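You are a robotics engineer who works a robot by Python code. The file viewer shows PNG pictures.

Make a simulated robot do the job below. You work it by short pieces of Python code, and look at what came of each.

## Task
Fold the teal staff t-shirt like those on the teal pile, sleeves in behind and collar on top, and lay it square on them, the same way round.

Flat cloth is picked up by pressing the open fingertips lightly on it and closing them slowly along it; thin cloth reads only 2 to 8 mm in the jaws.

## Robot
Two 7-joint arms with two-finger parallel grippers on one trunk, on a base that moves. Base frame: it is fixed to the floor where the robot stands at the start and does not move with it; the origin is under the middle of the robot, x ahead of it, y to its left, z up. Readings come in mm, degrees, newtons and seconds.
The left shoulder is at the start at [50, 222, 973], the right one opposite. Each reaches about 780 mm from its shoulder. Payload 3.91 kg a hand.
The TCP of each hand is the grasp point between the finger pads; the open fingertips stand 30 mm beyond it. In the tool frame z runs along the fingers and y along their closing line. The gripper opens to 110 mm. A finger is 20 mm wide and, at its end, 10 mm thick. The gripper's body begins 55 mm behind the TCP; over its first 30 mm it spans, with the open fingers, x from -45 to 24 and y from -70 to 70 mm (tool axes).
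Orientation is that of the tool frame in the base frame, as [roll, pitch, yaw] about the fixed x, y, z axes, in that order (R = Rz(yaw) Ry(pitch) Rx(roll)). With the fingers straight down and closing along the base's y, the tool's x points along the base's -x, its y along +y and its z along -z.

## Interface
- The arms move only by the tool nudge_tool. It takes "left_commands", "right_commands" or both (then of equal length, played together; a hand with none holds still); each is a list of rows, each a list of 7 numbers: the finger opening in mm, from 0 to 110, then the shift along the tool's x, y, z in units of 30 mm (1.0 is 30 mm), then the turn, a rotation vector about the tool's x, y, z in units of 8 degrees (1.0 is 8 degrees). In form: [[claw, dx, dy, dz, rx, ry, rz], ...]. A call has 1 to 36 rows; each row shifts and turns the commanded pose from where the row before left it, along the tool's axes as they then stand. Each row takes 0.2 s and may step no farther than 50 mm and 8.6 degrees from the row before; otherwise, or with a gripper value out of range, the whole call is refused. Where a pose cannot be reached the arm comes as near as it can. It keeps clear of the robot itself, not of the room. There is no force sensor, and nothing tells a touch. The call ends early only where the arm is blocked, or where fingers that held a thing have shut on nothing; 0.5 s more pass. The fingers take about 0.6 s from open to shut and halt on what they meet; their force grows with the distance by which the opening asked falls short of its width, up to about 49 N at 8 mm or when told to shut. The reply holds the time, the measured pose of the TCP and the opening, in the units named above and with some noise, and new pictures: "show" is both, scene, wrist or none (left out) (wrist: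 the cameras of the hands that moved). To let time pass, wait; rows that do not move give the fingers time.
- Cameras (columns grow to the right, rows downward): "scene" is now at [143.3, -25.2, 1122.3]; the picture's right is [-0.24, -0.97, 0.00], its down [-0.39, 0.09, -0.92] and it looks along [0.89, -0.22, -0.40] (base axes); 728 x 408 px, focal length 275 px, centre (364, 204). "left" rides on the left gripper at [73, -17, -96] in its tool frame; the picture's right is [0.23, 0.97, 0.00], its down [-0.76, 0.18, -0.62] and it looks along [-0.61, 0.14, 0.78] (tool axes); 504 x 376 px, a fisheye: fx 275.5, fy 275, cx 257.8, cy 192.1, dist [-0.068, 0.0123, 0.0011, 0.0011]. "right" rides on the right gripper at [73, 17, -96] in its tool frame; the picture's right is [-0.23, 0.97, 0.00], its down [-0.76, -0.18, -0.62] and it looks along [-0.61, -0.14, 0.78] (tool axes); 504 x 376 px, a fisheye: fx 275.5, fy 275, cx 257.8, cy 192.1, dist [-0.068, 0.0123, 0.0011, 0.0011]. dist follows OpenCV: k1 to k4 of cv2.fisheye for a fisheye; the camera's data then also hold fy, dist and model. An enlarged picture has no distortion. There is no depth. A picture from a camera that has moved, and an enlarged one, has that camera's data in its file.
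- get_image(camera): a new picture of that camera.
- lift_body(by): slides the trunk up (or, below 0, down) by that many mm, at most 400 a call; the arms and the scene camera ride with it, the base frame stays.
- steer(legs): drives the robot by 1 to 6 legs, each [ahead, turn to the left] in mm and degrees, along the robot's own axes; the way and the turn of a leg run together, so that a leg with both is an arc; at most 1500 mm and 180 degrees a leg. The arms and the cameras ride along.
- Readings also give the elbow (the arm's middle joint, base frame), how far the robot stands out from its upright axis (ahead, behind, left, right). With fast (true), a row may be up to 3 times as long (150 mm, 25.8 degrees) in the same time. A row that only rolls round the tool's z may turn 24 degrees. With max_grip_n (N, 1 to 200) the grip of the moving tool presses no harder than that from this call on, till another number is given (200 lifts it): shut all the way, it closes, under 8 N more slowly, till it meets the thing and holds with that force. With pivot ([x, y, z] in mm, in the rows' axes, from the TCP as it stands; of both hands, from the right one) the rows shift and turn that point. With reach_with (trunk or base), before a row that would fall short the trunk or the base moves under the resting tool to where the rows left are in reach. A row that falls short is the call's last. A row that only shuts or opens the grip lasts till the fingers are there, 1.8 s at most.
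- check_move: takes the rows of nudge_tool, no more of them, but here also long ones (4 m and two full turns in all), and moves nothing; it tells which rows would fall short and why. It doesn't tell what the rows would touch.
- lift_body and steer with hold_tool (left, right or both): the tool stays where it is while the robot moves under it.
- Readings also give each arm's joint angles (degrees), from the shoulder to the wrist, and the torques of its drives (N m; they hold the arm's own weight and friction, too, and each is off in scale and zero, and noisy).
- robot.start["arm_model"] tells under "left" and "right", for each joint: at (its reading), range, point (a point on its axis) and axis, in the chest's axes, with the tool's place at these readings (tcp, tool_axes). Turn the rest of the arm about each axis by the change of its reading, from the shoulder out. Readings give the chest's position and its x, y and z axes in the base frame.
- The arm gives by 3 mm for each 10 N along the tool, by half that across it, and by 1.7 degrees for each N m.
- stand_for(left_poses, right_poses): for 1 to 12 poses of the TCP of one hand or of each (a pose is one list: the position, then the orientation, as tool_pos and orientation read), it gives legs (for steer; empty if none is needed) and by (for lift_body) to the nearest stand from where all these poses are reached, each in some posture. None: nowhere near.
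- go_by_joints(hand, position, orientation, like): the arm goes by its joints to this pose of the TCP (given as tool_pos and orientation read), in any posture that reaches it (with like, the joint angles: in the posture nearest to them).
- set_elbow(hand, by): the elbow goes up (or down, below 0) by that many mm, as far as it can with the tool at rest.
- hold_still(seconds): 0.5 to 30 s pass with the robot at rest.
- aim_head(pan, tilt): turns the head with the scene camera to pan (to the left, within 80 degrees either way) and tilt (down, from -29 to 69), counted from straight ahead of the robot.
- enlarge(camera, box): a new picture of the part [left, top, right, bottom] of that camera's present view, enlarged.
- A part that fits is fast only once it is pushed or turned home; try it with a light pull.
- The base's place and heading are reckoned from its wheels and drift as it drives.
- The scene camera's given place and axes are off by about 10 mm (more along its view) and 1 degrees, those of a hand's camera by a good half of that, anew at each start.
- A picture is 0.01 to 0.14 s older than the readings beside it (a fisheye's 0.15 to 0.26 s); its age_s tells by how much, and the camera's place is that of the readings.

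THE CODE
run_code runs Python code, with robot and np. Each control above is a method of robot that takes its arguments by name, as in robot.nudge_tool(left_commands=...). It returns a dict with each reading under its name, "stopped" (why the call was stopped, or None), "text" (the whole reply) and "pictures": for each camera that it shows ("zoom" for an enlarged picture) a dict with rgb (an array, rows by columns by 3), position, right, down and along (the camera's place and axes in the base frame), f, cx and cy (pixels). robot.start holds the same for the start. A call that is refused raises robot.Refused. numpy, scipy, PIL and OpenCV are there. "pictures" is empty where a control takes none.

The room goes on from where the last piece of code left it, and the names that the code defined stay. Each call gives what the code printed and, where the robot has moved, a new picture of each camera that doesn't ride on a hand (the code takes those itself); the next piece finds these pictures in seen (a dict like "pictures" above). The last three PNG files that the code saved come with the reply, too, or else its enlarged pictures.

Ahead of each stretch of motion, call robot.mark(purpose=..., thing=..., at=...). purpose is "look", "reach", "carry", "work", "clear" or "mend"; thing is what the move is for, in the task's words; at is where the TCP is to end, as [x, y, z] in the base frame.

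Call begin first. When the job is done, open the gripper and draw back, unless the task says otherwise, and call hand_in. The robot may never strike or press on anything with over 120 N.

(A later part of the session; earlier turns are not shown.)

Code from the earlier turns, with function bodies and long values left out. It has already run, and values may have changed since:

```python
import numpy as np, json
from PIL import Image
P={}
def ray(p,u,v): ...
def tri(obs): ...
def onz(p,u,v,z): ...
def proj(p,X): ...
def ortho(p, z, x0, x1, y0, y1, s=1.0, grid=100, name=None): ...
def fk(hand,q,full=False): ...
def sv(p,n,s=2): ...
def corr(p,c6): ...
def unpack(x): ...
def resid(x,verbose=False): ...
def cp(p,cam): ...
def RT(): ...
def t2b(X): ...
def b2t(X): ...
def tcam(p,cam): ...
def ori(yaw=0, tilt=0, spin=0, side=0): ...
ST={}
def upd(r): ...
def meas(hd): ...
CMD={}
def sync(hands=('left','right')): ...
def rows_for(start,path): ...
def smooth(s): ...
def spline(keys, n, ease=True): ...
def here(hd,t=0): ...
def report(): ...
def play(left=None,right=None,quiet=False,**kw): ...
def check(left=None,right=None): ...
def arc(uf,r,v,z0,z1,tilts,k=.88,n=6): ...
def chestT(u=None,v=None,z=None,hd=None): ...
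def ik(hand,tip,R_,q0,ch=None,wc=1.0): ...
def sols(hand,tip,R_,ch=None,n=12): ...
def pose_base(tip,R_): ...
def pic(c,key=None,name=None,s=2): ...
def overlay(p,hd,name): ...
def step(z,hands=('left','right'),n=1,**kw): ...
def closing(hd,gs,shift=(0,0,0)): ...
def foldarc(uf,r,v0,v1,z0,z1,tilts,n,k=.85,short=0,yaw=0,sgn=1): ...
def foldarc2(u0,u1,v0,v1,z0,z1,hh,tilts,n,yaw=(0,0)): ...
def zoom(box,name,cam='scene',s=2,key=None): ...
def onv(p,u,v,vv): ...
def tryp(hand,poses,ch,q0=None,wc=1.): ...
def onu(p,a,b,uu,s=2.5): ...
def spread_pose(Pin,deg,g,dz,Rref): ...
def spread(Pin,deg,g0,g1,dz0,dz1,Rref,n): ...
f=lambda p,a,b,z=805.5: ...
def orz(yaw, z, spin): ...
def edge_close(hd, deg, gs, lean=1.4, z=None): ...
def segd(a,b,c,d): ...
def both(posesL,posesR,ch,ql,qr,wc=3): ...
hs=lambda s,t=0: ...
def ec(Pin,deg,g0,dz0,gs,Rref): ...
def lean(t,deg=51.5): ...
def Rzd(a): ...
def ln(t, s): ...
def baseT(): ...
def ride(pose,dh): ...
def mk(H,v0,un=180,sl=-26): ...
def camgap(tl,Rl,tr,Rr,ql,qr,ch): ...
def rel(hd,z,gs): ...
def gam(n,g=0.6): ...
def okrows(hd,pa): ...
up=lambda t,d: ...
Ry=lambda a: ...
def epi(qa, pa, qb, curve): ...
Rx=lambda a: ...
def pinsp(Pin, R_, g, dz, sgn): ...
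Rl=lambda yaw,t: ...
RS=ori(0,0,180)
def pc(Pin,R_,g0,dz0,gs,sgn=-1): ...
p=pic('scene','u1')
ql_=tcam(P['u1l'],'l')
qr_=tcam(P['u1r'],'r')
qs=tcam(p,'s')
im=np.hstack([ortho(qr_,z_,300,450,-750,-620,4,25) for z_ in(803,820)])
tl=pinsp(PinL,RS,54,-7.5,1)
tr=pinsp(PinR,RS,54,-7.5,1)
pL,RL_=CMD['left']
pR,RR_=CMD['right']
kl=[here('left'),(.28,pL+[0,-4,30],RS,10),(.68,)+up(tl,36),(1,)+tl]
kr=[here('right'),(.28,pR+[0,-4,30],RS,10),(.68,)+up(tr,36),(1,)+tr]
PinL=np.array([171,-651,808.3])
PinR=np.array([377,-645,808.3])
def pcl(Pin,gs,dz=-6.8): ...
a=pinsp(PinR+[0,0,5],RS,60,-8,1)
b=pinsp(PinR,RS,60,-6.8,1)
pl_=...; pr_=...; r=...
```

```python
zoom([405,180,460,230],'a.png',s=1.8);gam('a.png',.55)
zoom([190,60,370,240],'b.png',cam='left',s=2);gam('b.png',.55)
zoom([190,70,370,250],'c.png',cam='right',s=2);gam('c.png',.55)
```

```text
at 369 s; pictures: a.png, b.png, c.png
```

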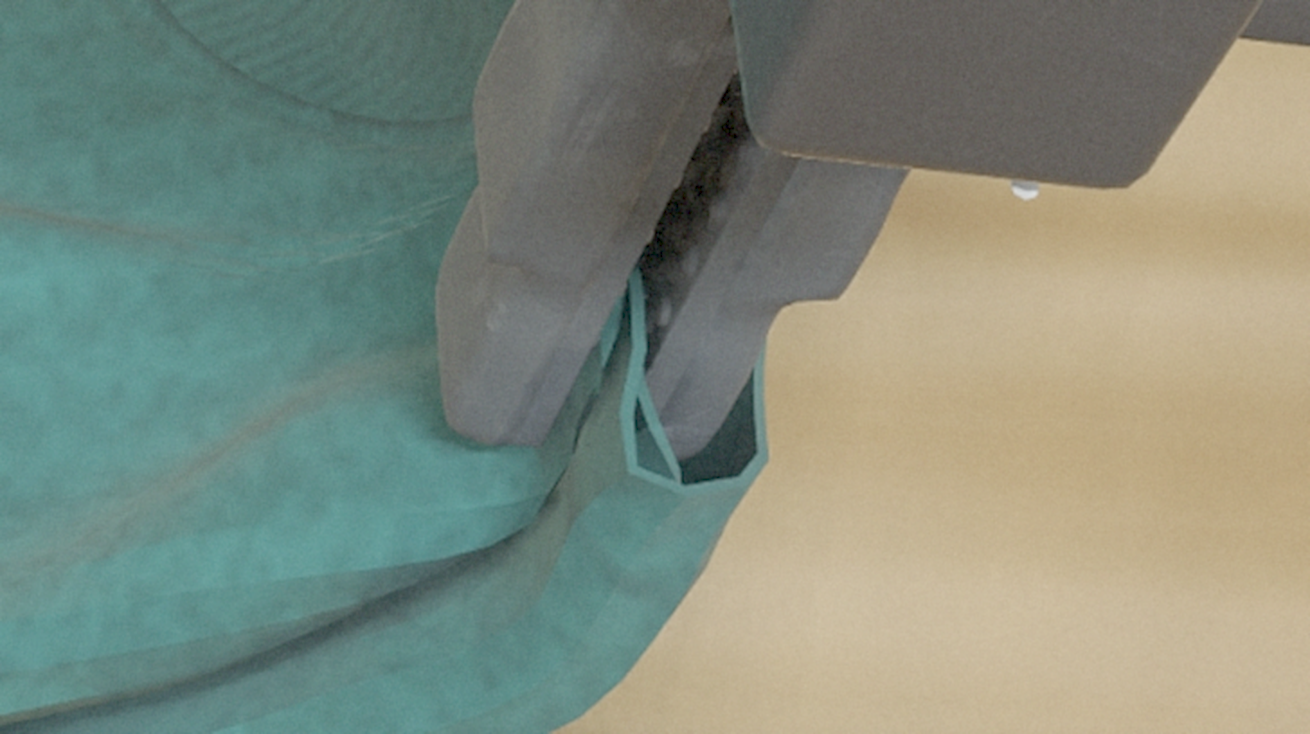

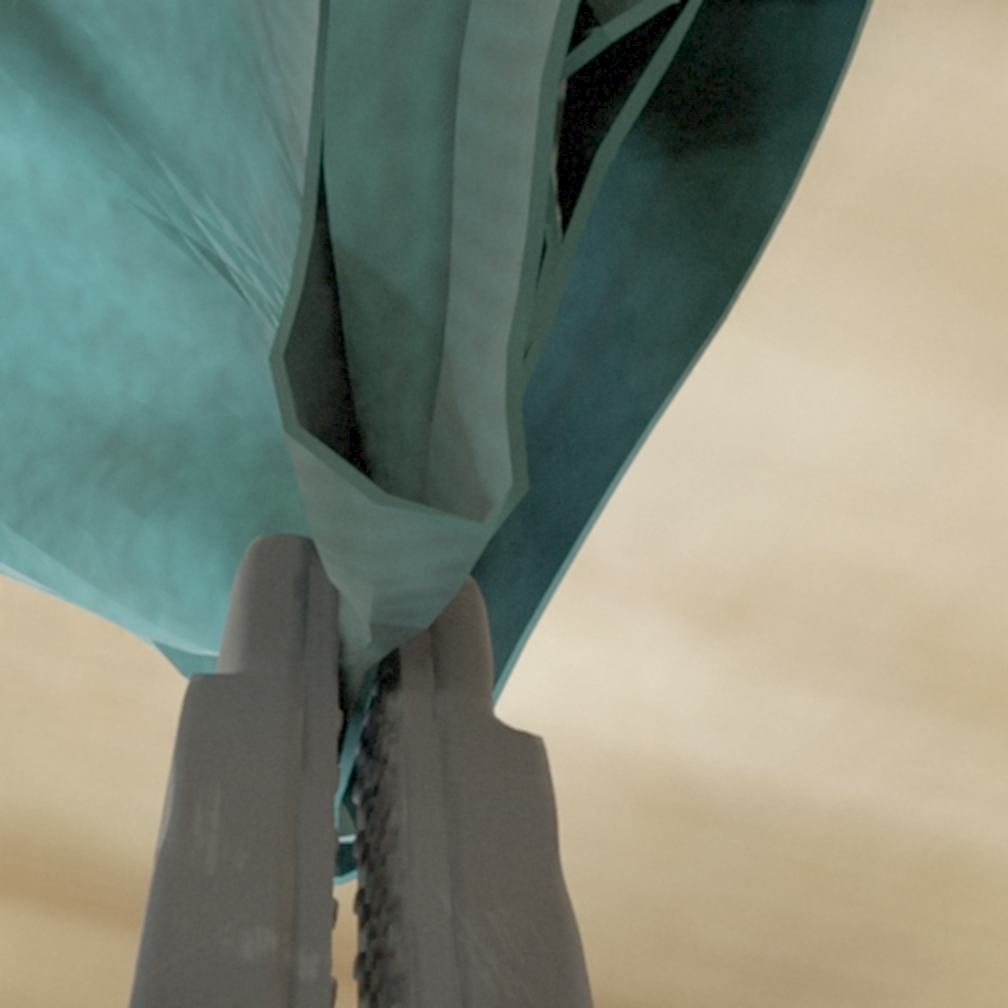

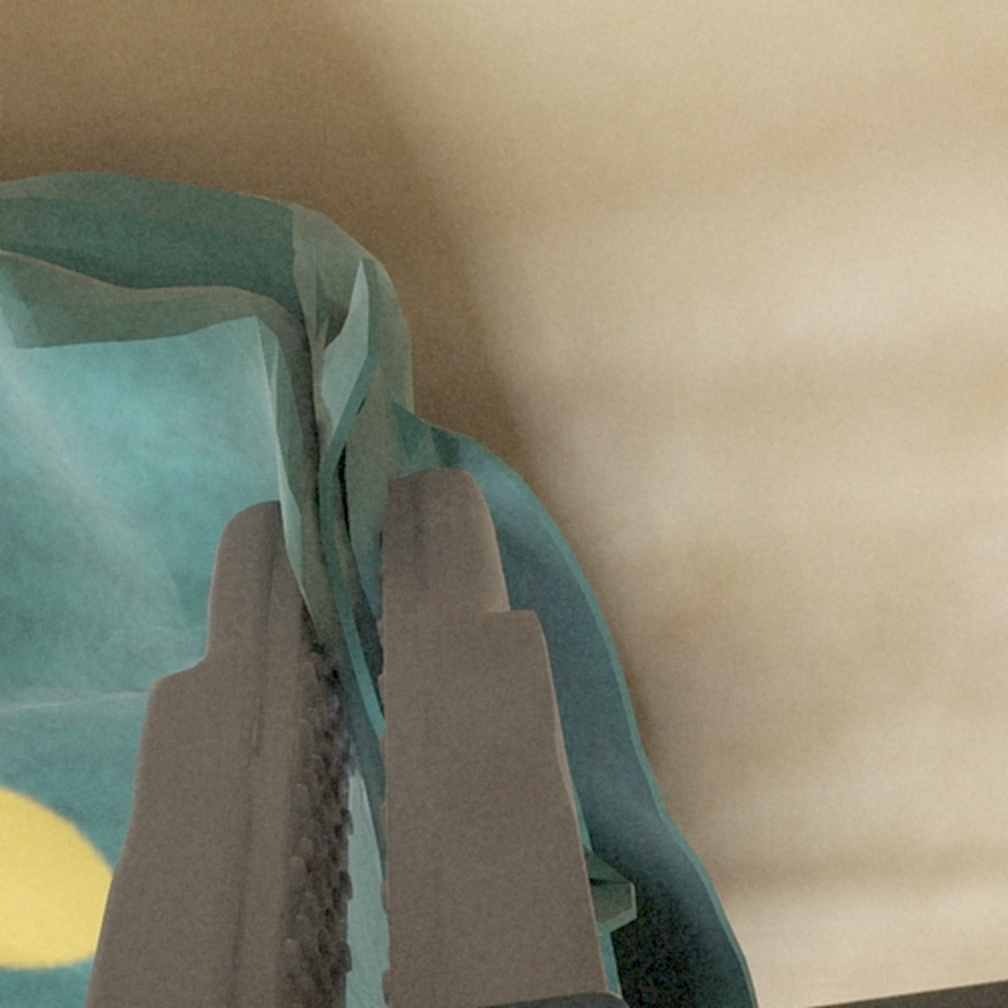

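```python
print(robot.start['text'][:1500])
ims=[]
for k,c in[('n5r','r'),('n5l','l'),('h7l','l')]:
    q=tcam(P[k],c);ims.append(ortho(q,200,-650,250,-1050,-100,.5,100))
Image.fromarray(np.hstack(ims)).save('a.png')
sv(P['n5r'],'b.png',2)
qL=np.array(ST['left_joint angles']);qR=np.array(ST['right_joint angles'])
for ub,vb,H in[(-187,-1255,4),(-160,-1270,4),(-160,-1270,8)]:
    print(ub,vb,H);ql,qr=qL,qR
    for v,z,cz,tl_,sl_,tr_,sr_ in[(-1160,1160,1238,25,0,45,25),(-1300,1020,1160,15,-5,35,12),(-1465,862,1080,5,-15,22,0)]:
        ql,qr,g,el,er=camgap((316,v,z),ln(tl_,sl_),(522,v,z),ln(tr_,sr_),ql,qr,(np.array([ub,vb,cz]),H));print('  ',v,min(g),el,er,ql.round(),qr.round())
```

```text
time_s: 0.0
left_tool_pos: [338.6, 43.5, 1115.2]
left_orientation: [-180.0, 0.0, -180.0]
left_grip_width: 110.2
left_joint angles: [152.8, 14.7, -110.4, 79.7, -31.2, 101.7, -120.1]
left_joint torques: [8.39, 1.55, 3.11, -3.8, -0.05, -0.03, -0.02]
left_elbow: [190.0, 279.0, 1230.0]
right_tool_pos: [374.2, -277.4, 1123.2]
right_orientation: [180.0, 0.0, 179.9]
right_grip_width: 110.2
right_joint angles: [-16.4, 142.6, 44.3, 80.3, -40.5, 109.3, -151.8]
right_joint torques: [7.38, 5.78, 4.42, -3.14, 0.02, 0.05, -0.1]
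right_elbow: [133.0, -392.0, 1204.0]
trunk travel left (down, up): [-215.0, 268.0]
robot x, y, heading: [0.0, 3.4, -0.0]
stands out: [420.0, 290.0, 350.0, 460.0]
chest position: [0.0, 0.0, 972.6]
chest axes: [[1.0, 0.0, 0.0], [0.0, 1.0, 0.0], [0.0, 0.0, 1.0]]
head pan, tilt: [-13.7, 23.5]
-187 -1255 4
   -1160 97 0.0 0.0 [115.  25. -99.  98. -90.  80.  69.] [  98.   -0.  -91.   45. -106.   52.   56.]
   -1300 86 0.0 0.0 [106.   2. -97.  75. -86.  78.  70.] [  95.   16.  -91.   55. -104.   60.   47.]
   -1465 117 18.6 0.0 [ 89. -23. -90.  41. -88.  70.  60.] [ 89.  24. -91.  42. -99.  68.  24.]
-160 -1270 4
   -1160 97 0.0 0.0 [117.  30. -98. 105. -90.  81.  72.] [  99.    2.  -93.   54. -109.   54.   65.]
   -1300 86 0.0 0.0 [107.   6. -98.  85. -85.  77.  75.] [  96.   19.  -92.   65. -106.   62.   55.]
   -1465 100 0.2 0.0 [ 90. -23. -91.  44. -87.  73.  63.] [  90.   29.  -92.   56. -101.   69.   34.]
-160 -1270 8
   -1160 97 0.0 0.0 [116.  25. -98. 101. -90.  79.  69.] [ 100.    9.  -93.   61. -112.   55.   69.]
   -1300 86 0.0 0.0 [107.   1. -97.  81. -85.  77.  72.] [  96.   26.  -92.   71. -108.   63.   58.]
   -1465 115 15.5 0.0 [ 89. -23. -90.  49. -89.  70.  64.] [  90.   37.  -92.   63. -102.   70.   37.]
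at 369 s; pictures: a.png, b.png
```

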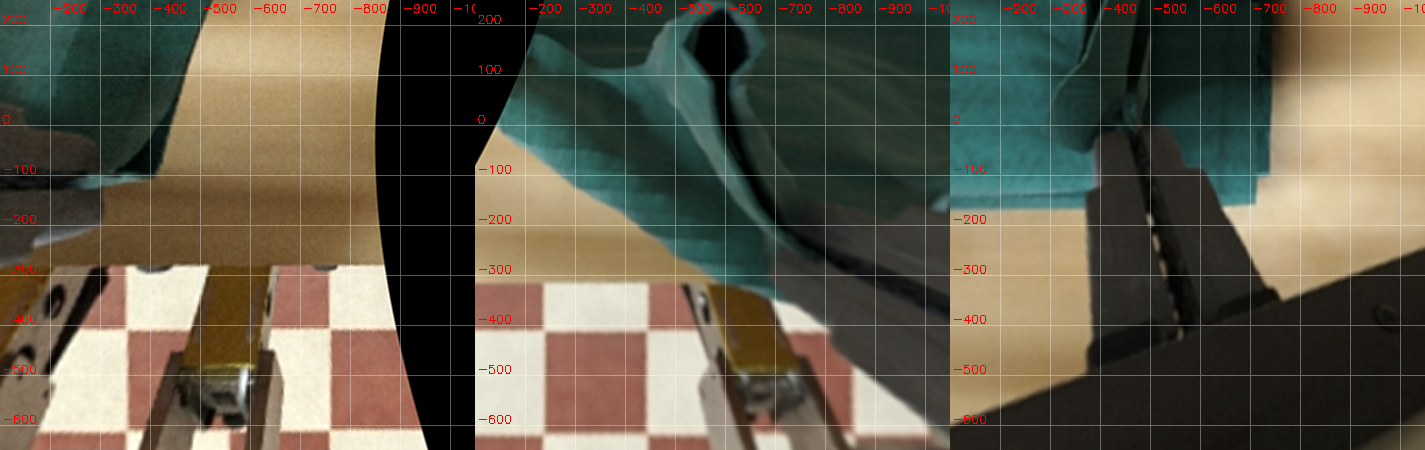

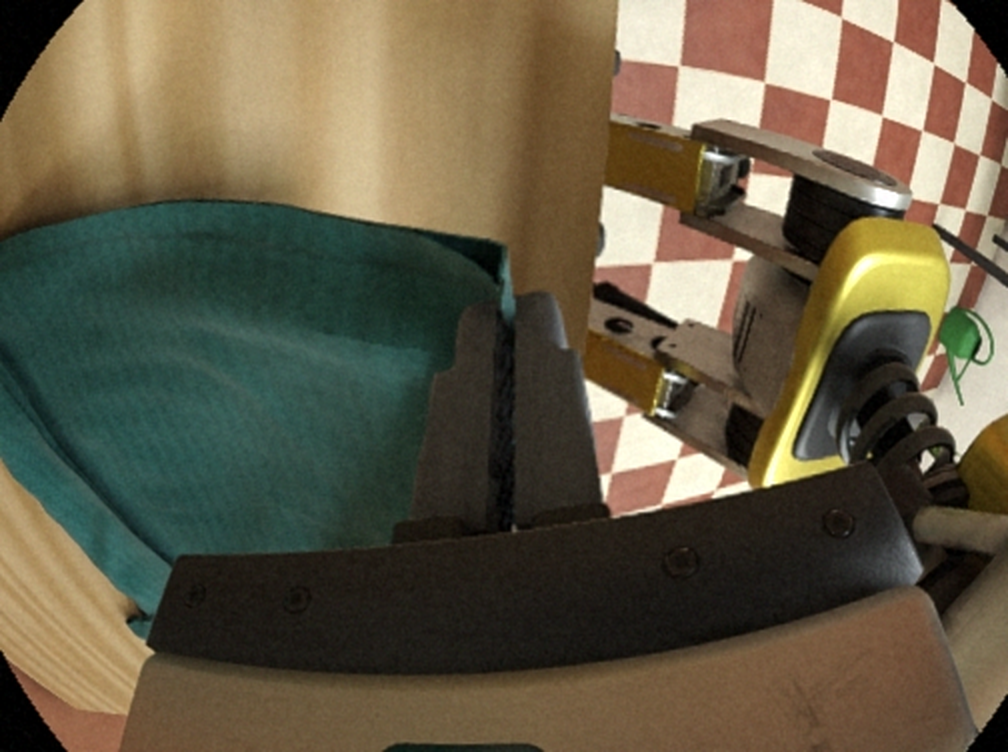

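```python
for tl_ in(12,18,24):
    kl=[here('left'),(.5,(171,-610,965),ln(tl_*.6,3),0),(1,(171,-530,1055),ln(tl_,0),0)]
    kr=[here('right'),(.5,(377,-604,966),ln(14,6),0),(1,(377,-524,1057),ln(tl_+8,6),0)]
    pl_,pr_=spline(kl,14),spline(kr,14)
    r=check(pl_,pr_)
    if 'every row' in r['text']: break
print(tl_,camgap(*pl_[-1][:2],*pr_[-1][:2],qL,qR,chestT())[2:])
if 'every row' in r['text']:
    robot.mark(purpose='carry',thing='folded teal staff t-shirt',at=pose_base(pl_[-1][0]+[0,0,128],pl_[-1][1])[0])
    r=play(pl_,pr_,quiet=True)
    if not r['stopped']: r=upd(robot.lift_body(by=128))
    sync();report()
    p=pic('scene','t3','a.png',2);gam('a.png',.7)
    pl=pic('left','t3l','b.png',2);gam('b.png',.65);pr=pic('right','t3r','c.png',2);gam('c.png',.65)
```

```text
every row is in reach
12 ([159, 178, 288, 152, 172, 258, 112, 108, 191], 0.0, 0.0)
left tip [ 171.5 -529.3 1182.4] err [0. 0. 0.] 0.0 grip 4.7 q [111.2, 19.8, -79.2, 110.0, -77.1, 99.5, 89.3] tq [11.61, 0.44, 6.08, -1.9, -0.19, -0.02, -0.1] elb [ 114. -247. 1343.]
right tip [ 377.1 -523.8 1183.9] err [0. 0. 0.] 0.0 grip 6.5 q [107.6, 6.8, -87.1, 65.3, -91.0, 87.4, 61.8] tq [14.77, 1.92, 7.25, -1.51, -0.39, -0.27, -0.18] elb [ 158. -787. 1327.]
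t 375.1 stopped None chest [-186.8 -566.3 1235.7] head [0.0, 55.1] heading 2.7
at 376 s; pictures: scene, a.png, b.png, c.png
```

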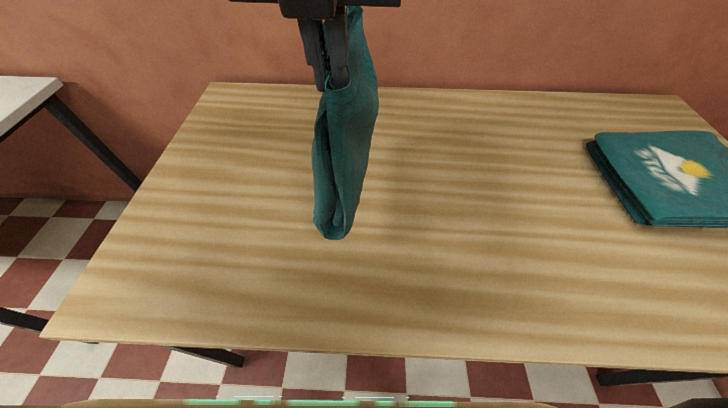

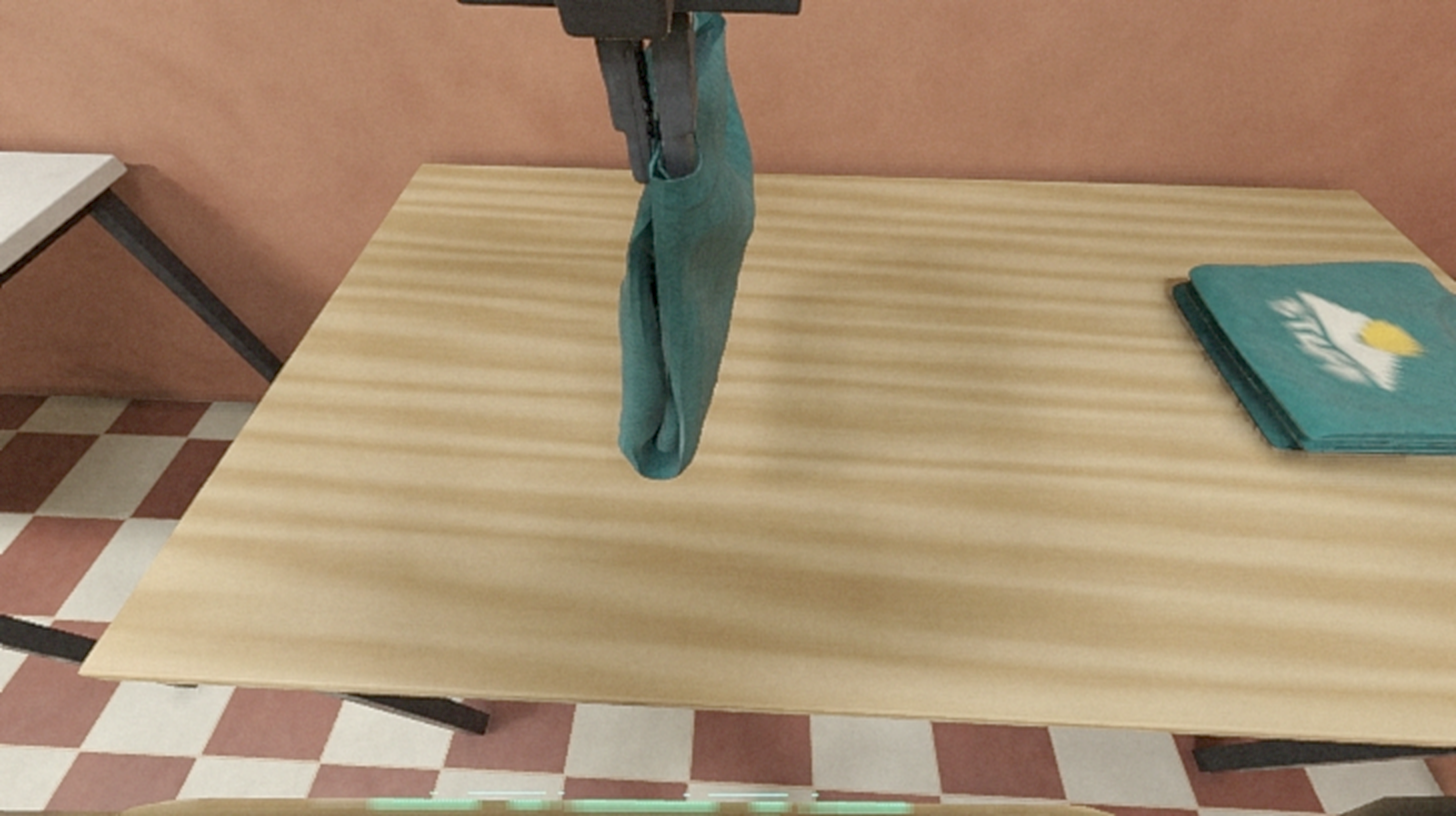

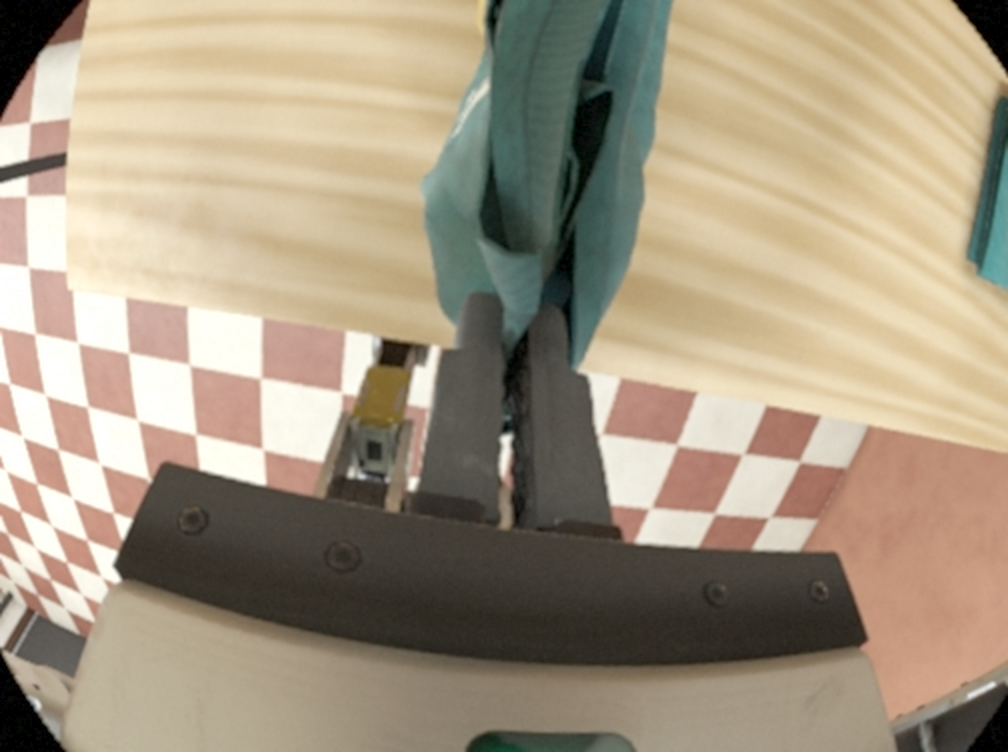

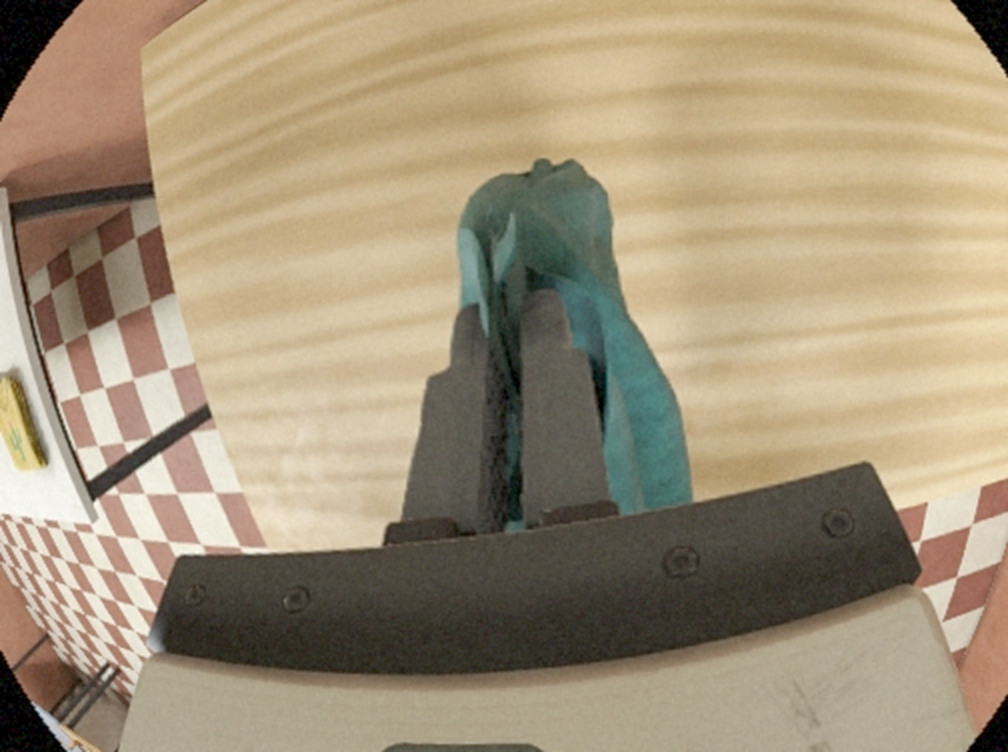

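```python
q=tcam(P['t3'],'s');o,d=ray(q,331,239);print('bottom near corner',[(o+d*(u-o[0])/d[0]).round() for u in(135,150,165)])
robot.mark(purpose='carry',thing='folded teal staff t-shirt',at=pose_base((316,-1200,1182),CMD['left'][1])[0])
r=upd(robot.steer(legs=[[-170,float(-90-baseT()[1])]]));sync();report();print(baseT(),ST['stands out'])
sv(r['pictures']['scene'],'a.png',2)
pr=pic('right','t4r','b.png',2)
```

```text
bottom near corner [array([ 135., -512.,  949.]), array([ 150., -508.,  921.]), array([ 165., -503.,  893.])]
left tip [-264.7 -822.2 1182.8] err [0. 0. 0.] 0.0 grip 4.7 q [111.0, 20.1, -79.0, 110.1, -77.1, 99.3, 89.1] tq [10.73, 0.85, 5.95, -1.57, -0.22, -0.08, -0.19] elb [  20. -767. 1342.]
right tip [ -260.3 -1028.2  1184.7] err [0. 0. 0.] 0.0 grip 6.1 q [107.7, 6.6, -87.1, 64.9, -91.0, 87.5, 61.9] tq [14.99, 1.54, 6.49, -1.41, -0.53, -0.3, -0.06] elb [-522. -806. 1327.]
t 380.2 stopped None chest [-298.7 -463.8 1235.7] head [0.0, 55.1] heading -87.6
(array([-298.31530505, -466.10576406]), np.float64(-87.6161958987579)) [610.0, 290.0, 360.0, 300.0]
at 381 s; pictures: scene, a.png, b.png
```

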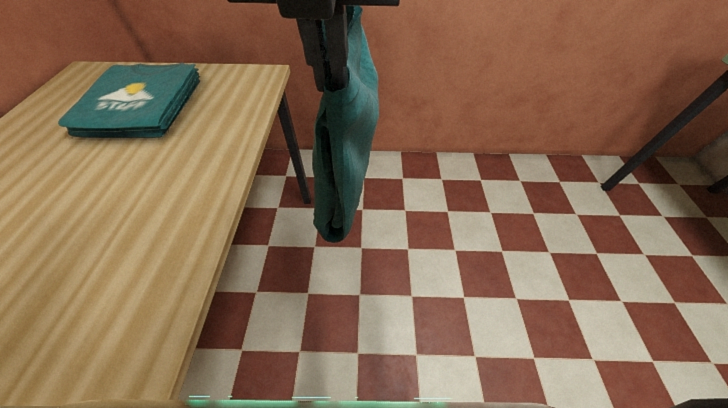

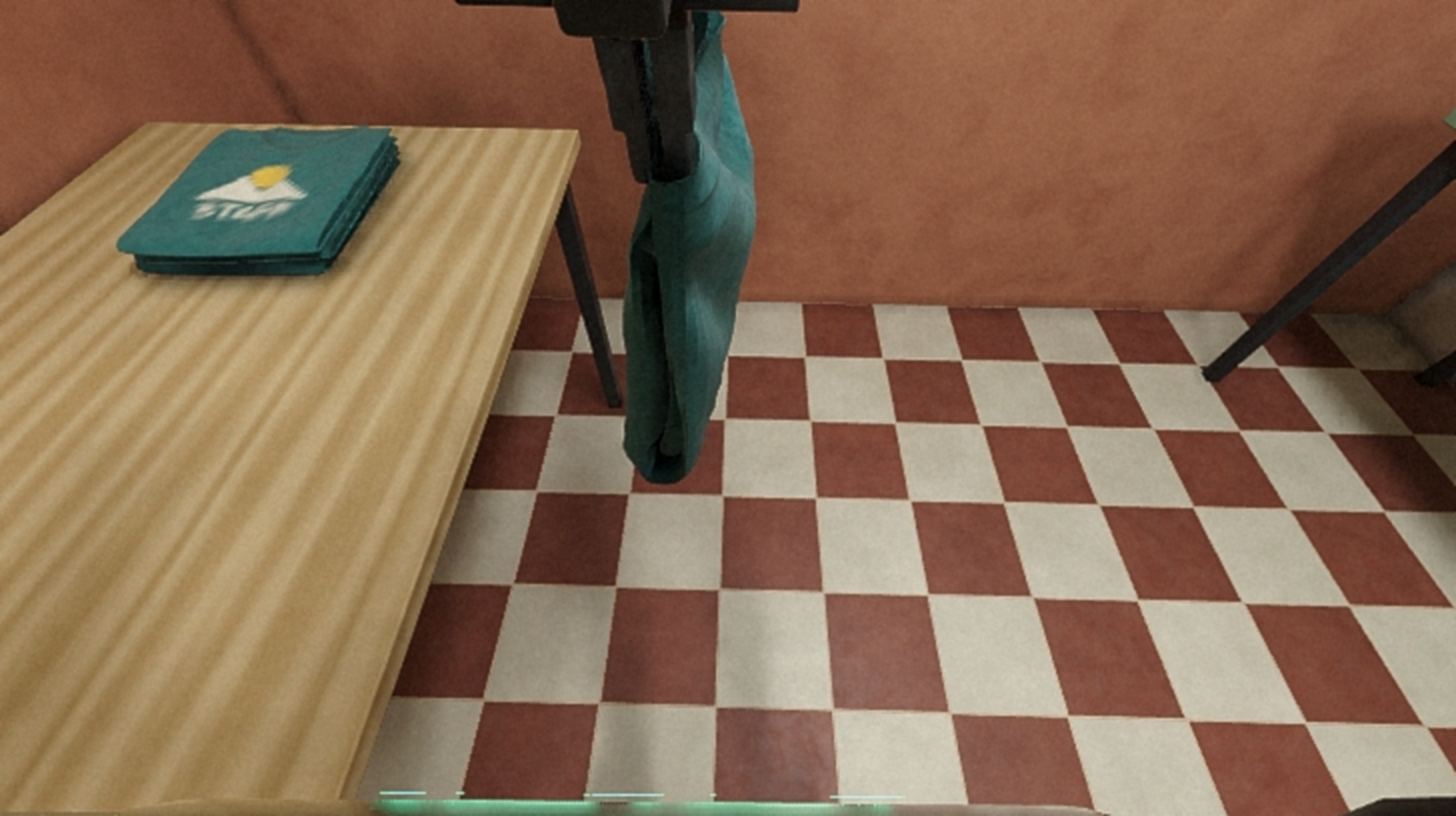

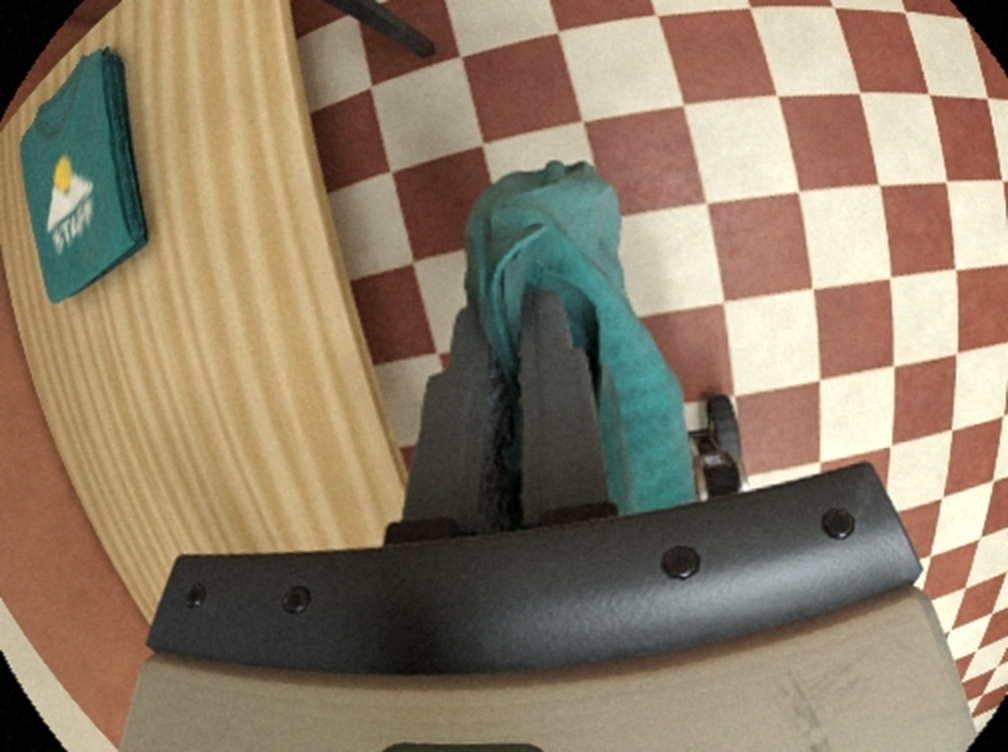

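```python
print(baseT())
print({k:v for k,v in ST.items() if k not in ('pictures','text')})
```

```text
(array([-298.31530505, -466.10576406]), np.float64(-87.6161958987579))
{'left_tool_pos': [285.3, -483.0, 1212.1], 'left_orientation': [179.7, -12.1, -83.1], 'right_tool_pos': [313.1, -683.1, 1212.8], 'right_orientation': [-174.2, -19.9, -84.0], 'chest position': [205.3, -138.4, 1235.7], 'chest axes': [[0.1714, -0.9852, -0.0003], [0.9852, 0.1714, -0.0001], [0.0002, -0.0003, 1.0]], 'stopped': None, 'time_s': 380.2, 'left_grip_width': 4.7, 'left_joint angles': [111.0, 20.1, -79.0, 110.1, -77.1, 99.3, 89.1], 'left_joint torques': [10.73, 0.85, 5.95, -1.57, -0.22, -0.08, -0.19], 'left_elbow': [561.0, -397.0, 1342.0], 'right_grip_width': 6.1, 'right_joint angles': [107.7, 6.6, -87.1, 64.9, -91.0, 87.5, 61.9], 'right_joint torques': [14.99, 1.54, 6.49, -1.41, -0.53, -0.3, -0.06], 'right_elbow': [29.0, -507.0, 1327.0], 'trunk travel left (down, up)': [-478.0, 5.0], 'robot x, y, heading': [206.0, -140.6, -80.1], 'stands out': [610.0, 290.0, 360.0, 300.0], 'head pan, tilt': [0.0, 55.1], "left joints allow a turn about the tool's z of": [260.0, -110.0], "right joints allow a turn about the tool's z of": [110.0, -230.0], 'stopped in row 6 (left hand)': 'the arm was blocked (arm near the other arm); the commanded pose is now the measured one', 'stopped in leg 2': "the robot was blocked (the scanner: something stands in the base's way); the commanded pose is now the measured one"}
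at 381 s; pictures: none, as the robot has not moved
```

```python
p=pic('scene','s_pre','s_pre.png',2)
print(ST['head pan, tilt'])
print([k for k in P.keys()])
```

```text
[0.0, 55.1]
['scene0', 'left0', 'right0', 'scene1', 'pilez', 'scene2', 'scene3', 'left3', 'right3', 'scene4', 'pz', 'right5', 'scene5', 'left6', 'right6', 'scene6', 'left7', 'right7', 'left8', 'right8', 'left9', 'right9', 'scene9', 'left10', 'right10', 'scene10', 'scene11', 'left11', 'right11', 'scene12', 'left12', 'right12', 'scene13', 'left13', 'right13', 'scene14', 'left14', 'scene15', 'left15', 'scene16', 'scene17', 'scene18', 'left18', 'right18', 'lz18', 'rz18', 'scene19', 'left19', 'z19', 'lz19', 'right19', 'scene20', 'scene21', 'left21', 'scene22', 'left22', 'scene23', 'left23', 'right23', 'scene24', 'left24', 'right24', 'left25', 'right25', 'left26', 'right26', 'left27', 'right27', 'scene27', 'scene28', 'left28', 'right28', 'scene29', 'left29', 'right29', 'scene30', 'left30', 'right30', 'z30', 'lz30', 'scene31', 'left31', 'scene32', 'left32', 'scene33', 'left33', 'scene34', 'left34', 'scene35', 'left35', 'scene36', 'left36', 'scene37', 'left37', 'right37', 'left38', 'right38', 'left39', 'right39', 'left40', 'right40', 'left41', 'right41', 'scene41', 'scene42', 'left43', 'right43', 'scene43', 'left44', 'right44', 'scene44', 'hang_s', 'hang_l', 'hang_r', 'hz1', 'hz2', 'ld1', 'ld1z', 'ld2', 'ld2z', 'ld3', 'ld3l', 'ld3r', 'ld4', 'ld4l', 'ld4r', 'm1', 'ld5', 'n1', 'n1r', 'n1l', 'nh', 'fh', 'ns', 'n2l', 'n2r', 'n2', 'n3l', 'n3r', 'n4l', 'n4r', 'n5', 'n5l', 'n5r', 'n6', 'n6l', 'n6r', 'n6z', 'n7', 'n7l', 'n7z', 'n7lz', 'f1', 'f1l', 'f1r', 'f1z', 's1l', 's2l', 's2z', 's3l', 's3z', 'f2l', 'f2z', 'f2r', 'f3l', 'f3r', 'f4l', 'f4r', 'f5', 'f5z', 'f5l', 'f6', 'f6z', 'f6l', 'f6r', 'f7', 'f7z', 'f7l', 'f7r',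 'f8', 'f8z', 'f8r', 'g1', 'g1z', 'g1r', 'g1l', 'h1l', 'h1r', 'h1', 'h2l', 'h2r', 'h3l', 'h3r', 'h4l', 'h4r', 'h5', 'h5l', 'h5r', 'h5z', 'h5rz', 'h6', 'h6l', 'h6r', 'h7', 'h7l', 'h7r', 'h7z', 'h8', 'h8z', 'h8l', 'h8r', 'u1l', 'u1r', 'u1', 'u1z', 't1l', 't1r', 't2l', 't2r', 't3', 't3l', 't3r', 't4r', 's_pre']
at 383 s; pictures: s_pre.png
```

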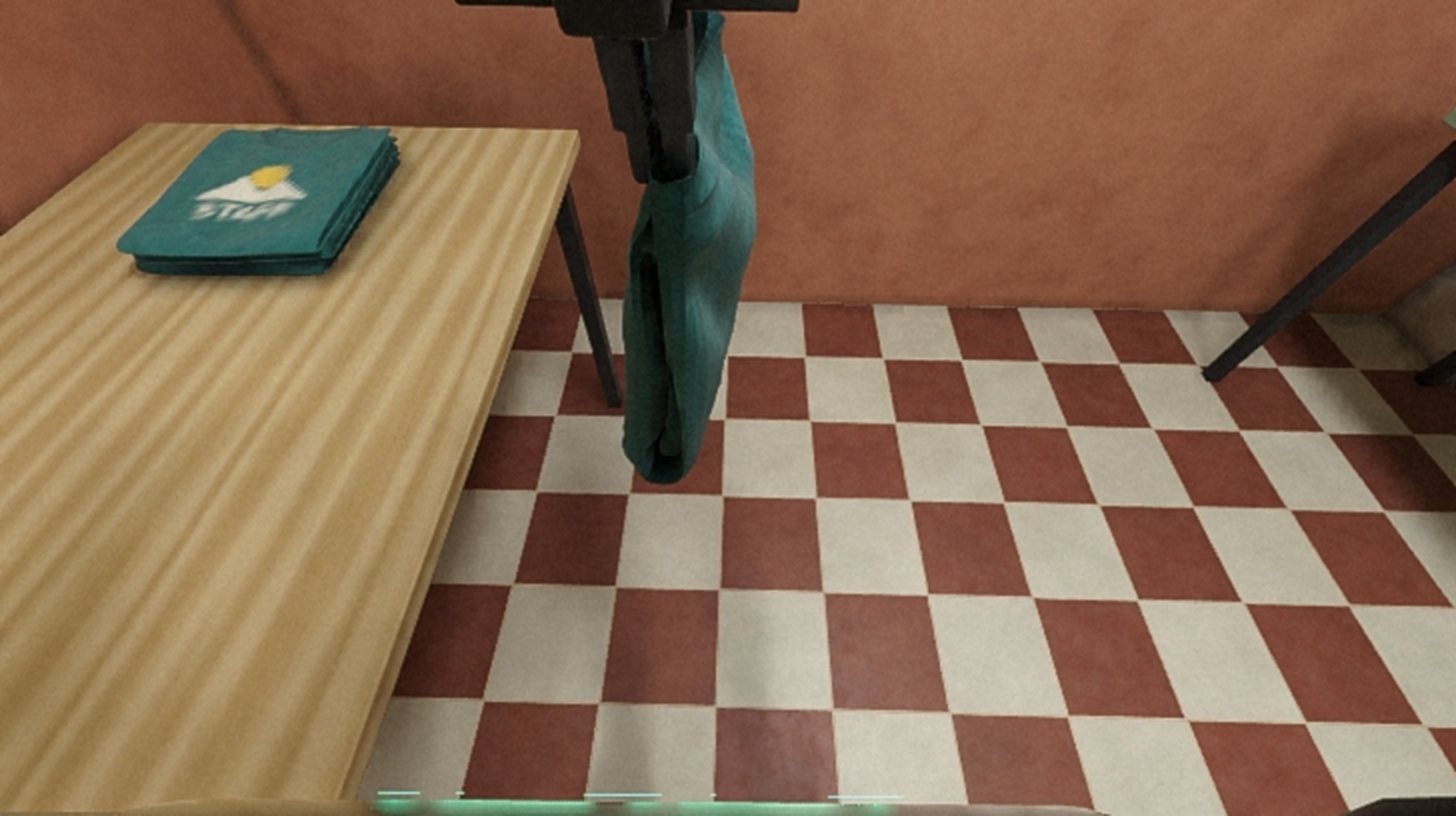

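```python
c=tcam(P['s_pre'],'s')
for n,(x,y,z) in dict(corner=(579,130,801),edge1=(355,795,801),edge2=(470,450,801),farc=(146,123,801),p_far_fold=(118,245,844),p_near_fold=(321,256,844),p_near_sh=(390,129,844),p_far_sh=(222,130,844)).items():
    print(n,onz(c,x/2,y/2,z).round())
z=zoom([40,50,220,150],'z.png',key='pz2')
```

```text
corner [   16. -1591.   801.]
edge1 [ -16. -573.  801.]
edge2 [  -5. -890.  801.]
farc [  833. -1570.   801.]
p_far_fold [  561. -1168.   844.]
p_near_fold [  271. -1159.   844.]
p_near_sh [  314. -1494.   844.]
p_far_sh [  597. -1475.   844.]
at 383 s; pictures: z.png
```

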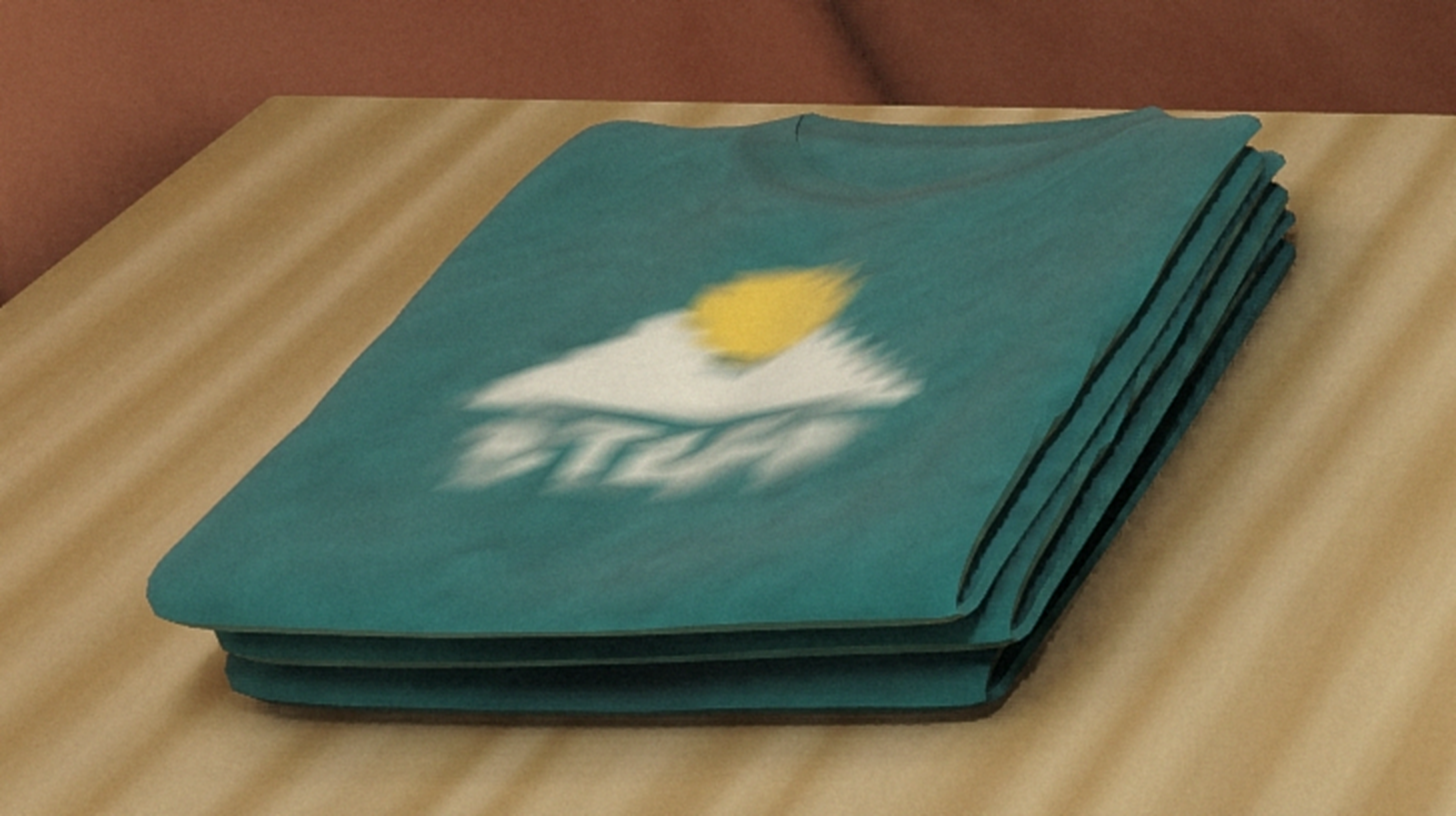

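```python
robot.mark(purpose='carry',thing='teal staff t-shirt',at=[float(a) for a in t2b(np.array([200.,-1235,1212]))])
r=upd(robot.steer(legs=[[735,0],[150,93]]))
print(r['text'][:600])
sync();report();print(baseT())
P['d1']=r['pictures']['scene']
pic('left','d1l','l.png');pic('right','d1r','r.png')
```

```text
time_s: 390.6
left_tool_pos: [791.4, -850.1, 1212.0]
left_orientation: [179.7, -12.1, 9.0]
left_grip_width: 4.7
left_joint angles: [111.0, 20.0, -79.0, 110.2, -77.1, 99.3, 89.3]
left_joint torques: [11.41, 0.34, 5.75, -1.5, -0.35, -0.07, 0.12]
left_elbow: [696.0, -578.0, 1342.0]
right_tool_pos: [990.9, -815.5, 1212.5]
right_orientation: [-174.1, -19.8, 8.1]
right_grip_width: 5.8
right_joint angles: [107.6, 6.6, -87.1, 64.9, -90.9, 87.5, 61.7]
right_joint torques: [13.9, 2.14, 6.73, -1.17, -0.5, -0.4, -0.23]
right_elbow: [825.0, -1105.0, 1327.0]
trunk travel left (down, up): [-478.0, 5.0]
robot
left tip [  195.5 -1246.1  1182.7] err [0. 0. 0.] 0.0 grip 4.7 q [111.0, 20.0, -79.0, 110.2, -77.1, 99.3, 89.3] tq [11.41, 0.34, 5.75, -1.5, -0.35, -0.07, 0.12] elb [ 130. -964. 1342.]
right tip [  401.6 -1234.7  1184.4] err [0. 0. 0.] 0.0 grip 5.8 q [107.6, 6.6, -87.1, 64.9, -90.9, 87.5, 61.7] tq [13.9, 2.14, 6.73, -1.17, -0.5, -0.4, -0.23] elb [  189. -1503.  1327.]
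t 390.6 stopped None chest [ -161.2 -1292.4  1235.7] head [0.0, 55.1] heading 4.2
(array([ -157.15876699, -1290.65453264]), np.float64(4.183804101242093))
at 391 s; pictures: scene, l.png, r.png
```

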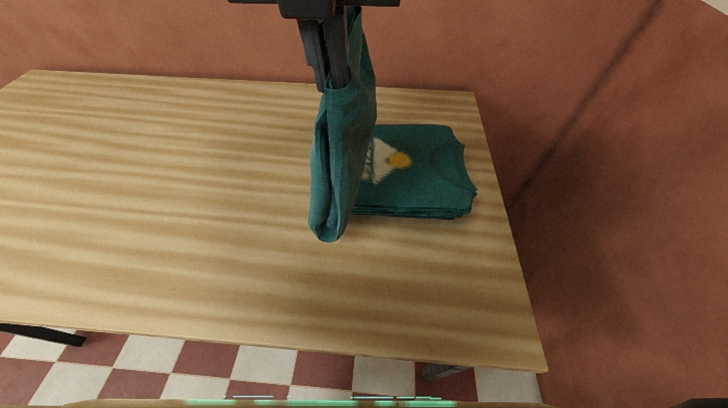

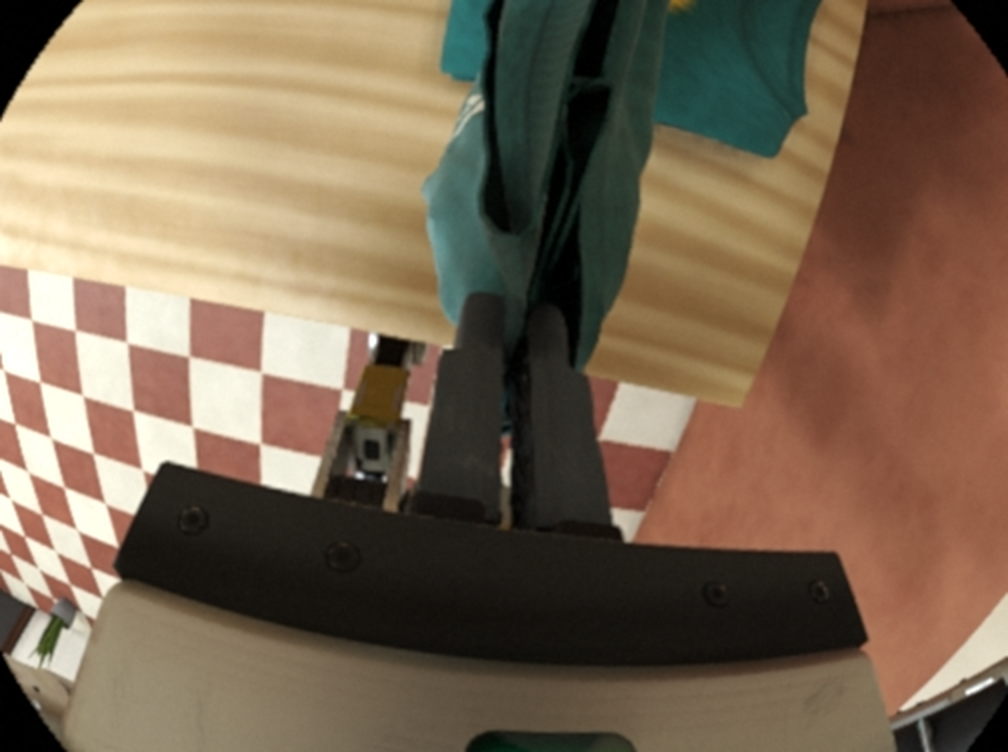

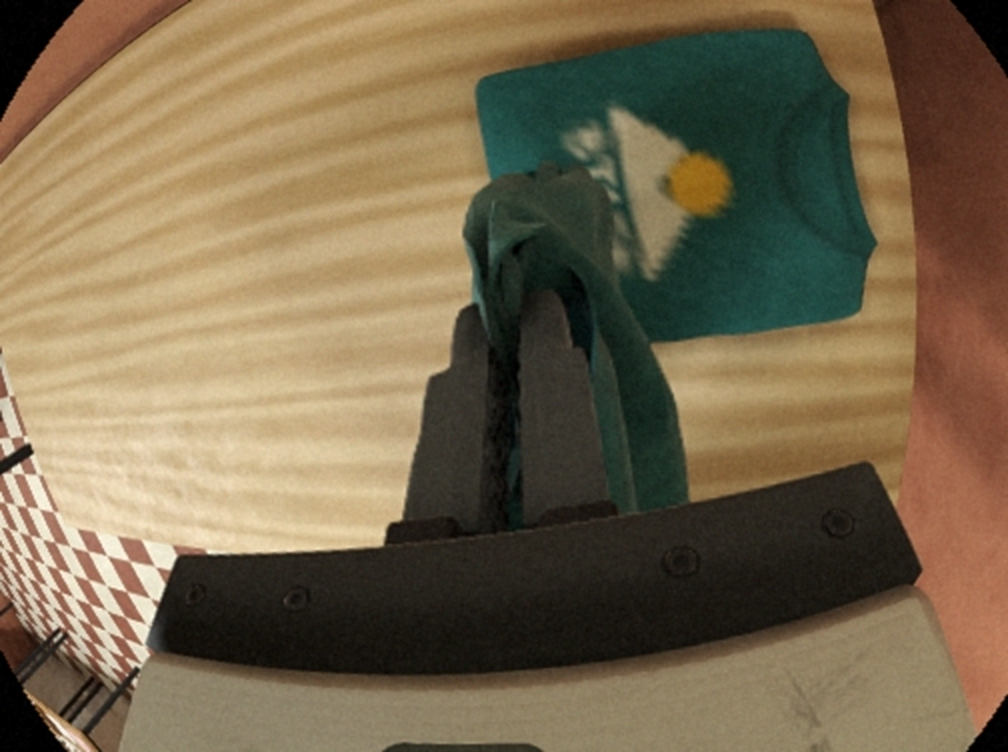

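```python
z=zoom([290,90,510,240],'z.png',key='d1z')
cs=tcam(P['d1z'],'s');cr=tcam(P['d1r'],'r');cl=tcam(P['d1l'],'l')
ims=[ortho(c,844,180,680,-1620,-1080,1.0,50) for c in (cs,cr,cl)]
Image.fromarray(np.hstack(ims)).save('o.png')
c=tcam(P['d1'],'s')
for n,(x,y,zz) in dict(corner=(547,370,801),edge1=(0,321,801),farc=(472,91,801),farl=(31,69,801)).items():
    print(n,onz(c,x,y,zz).round())
print('L corner',onz(cl,742/2,406/2,801).round(),onz(cl,0,266/2,801).round())
```

```text
corner [   24. -1599.   801.]
edge1 [  22. -632.  801.]
farc [  843. -1596.   801.]
farl [841.  -9. 801.]
L corner [   23. -1600.   801.] [  20. -564.  801.]
at 391 s; pictures: z.png, o.png
```

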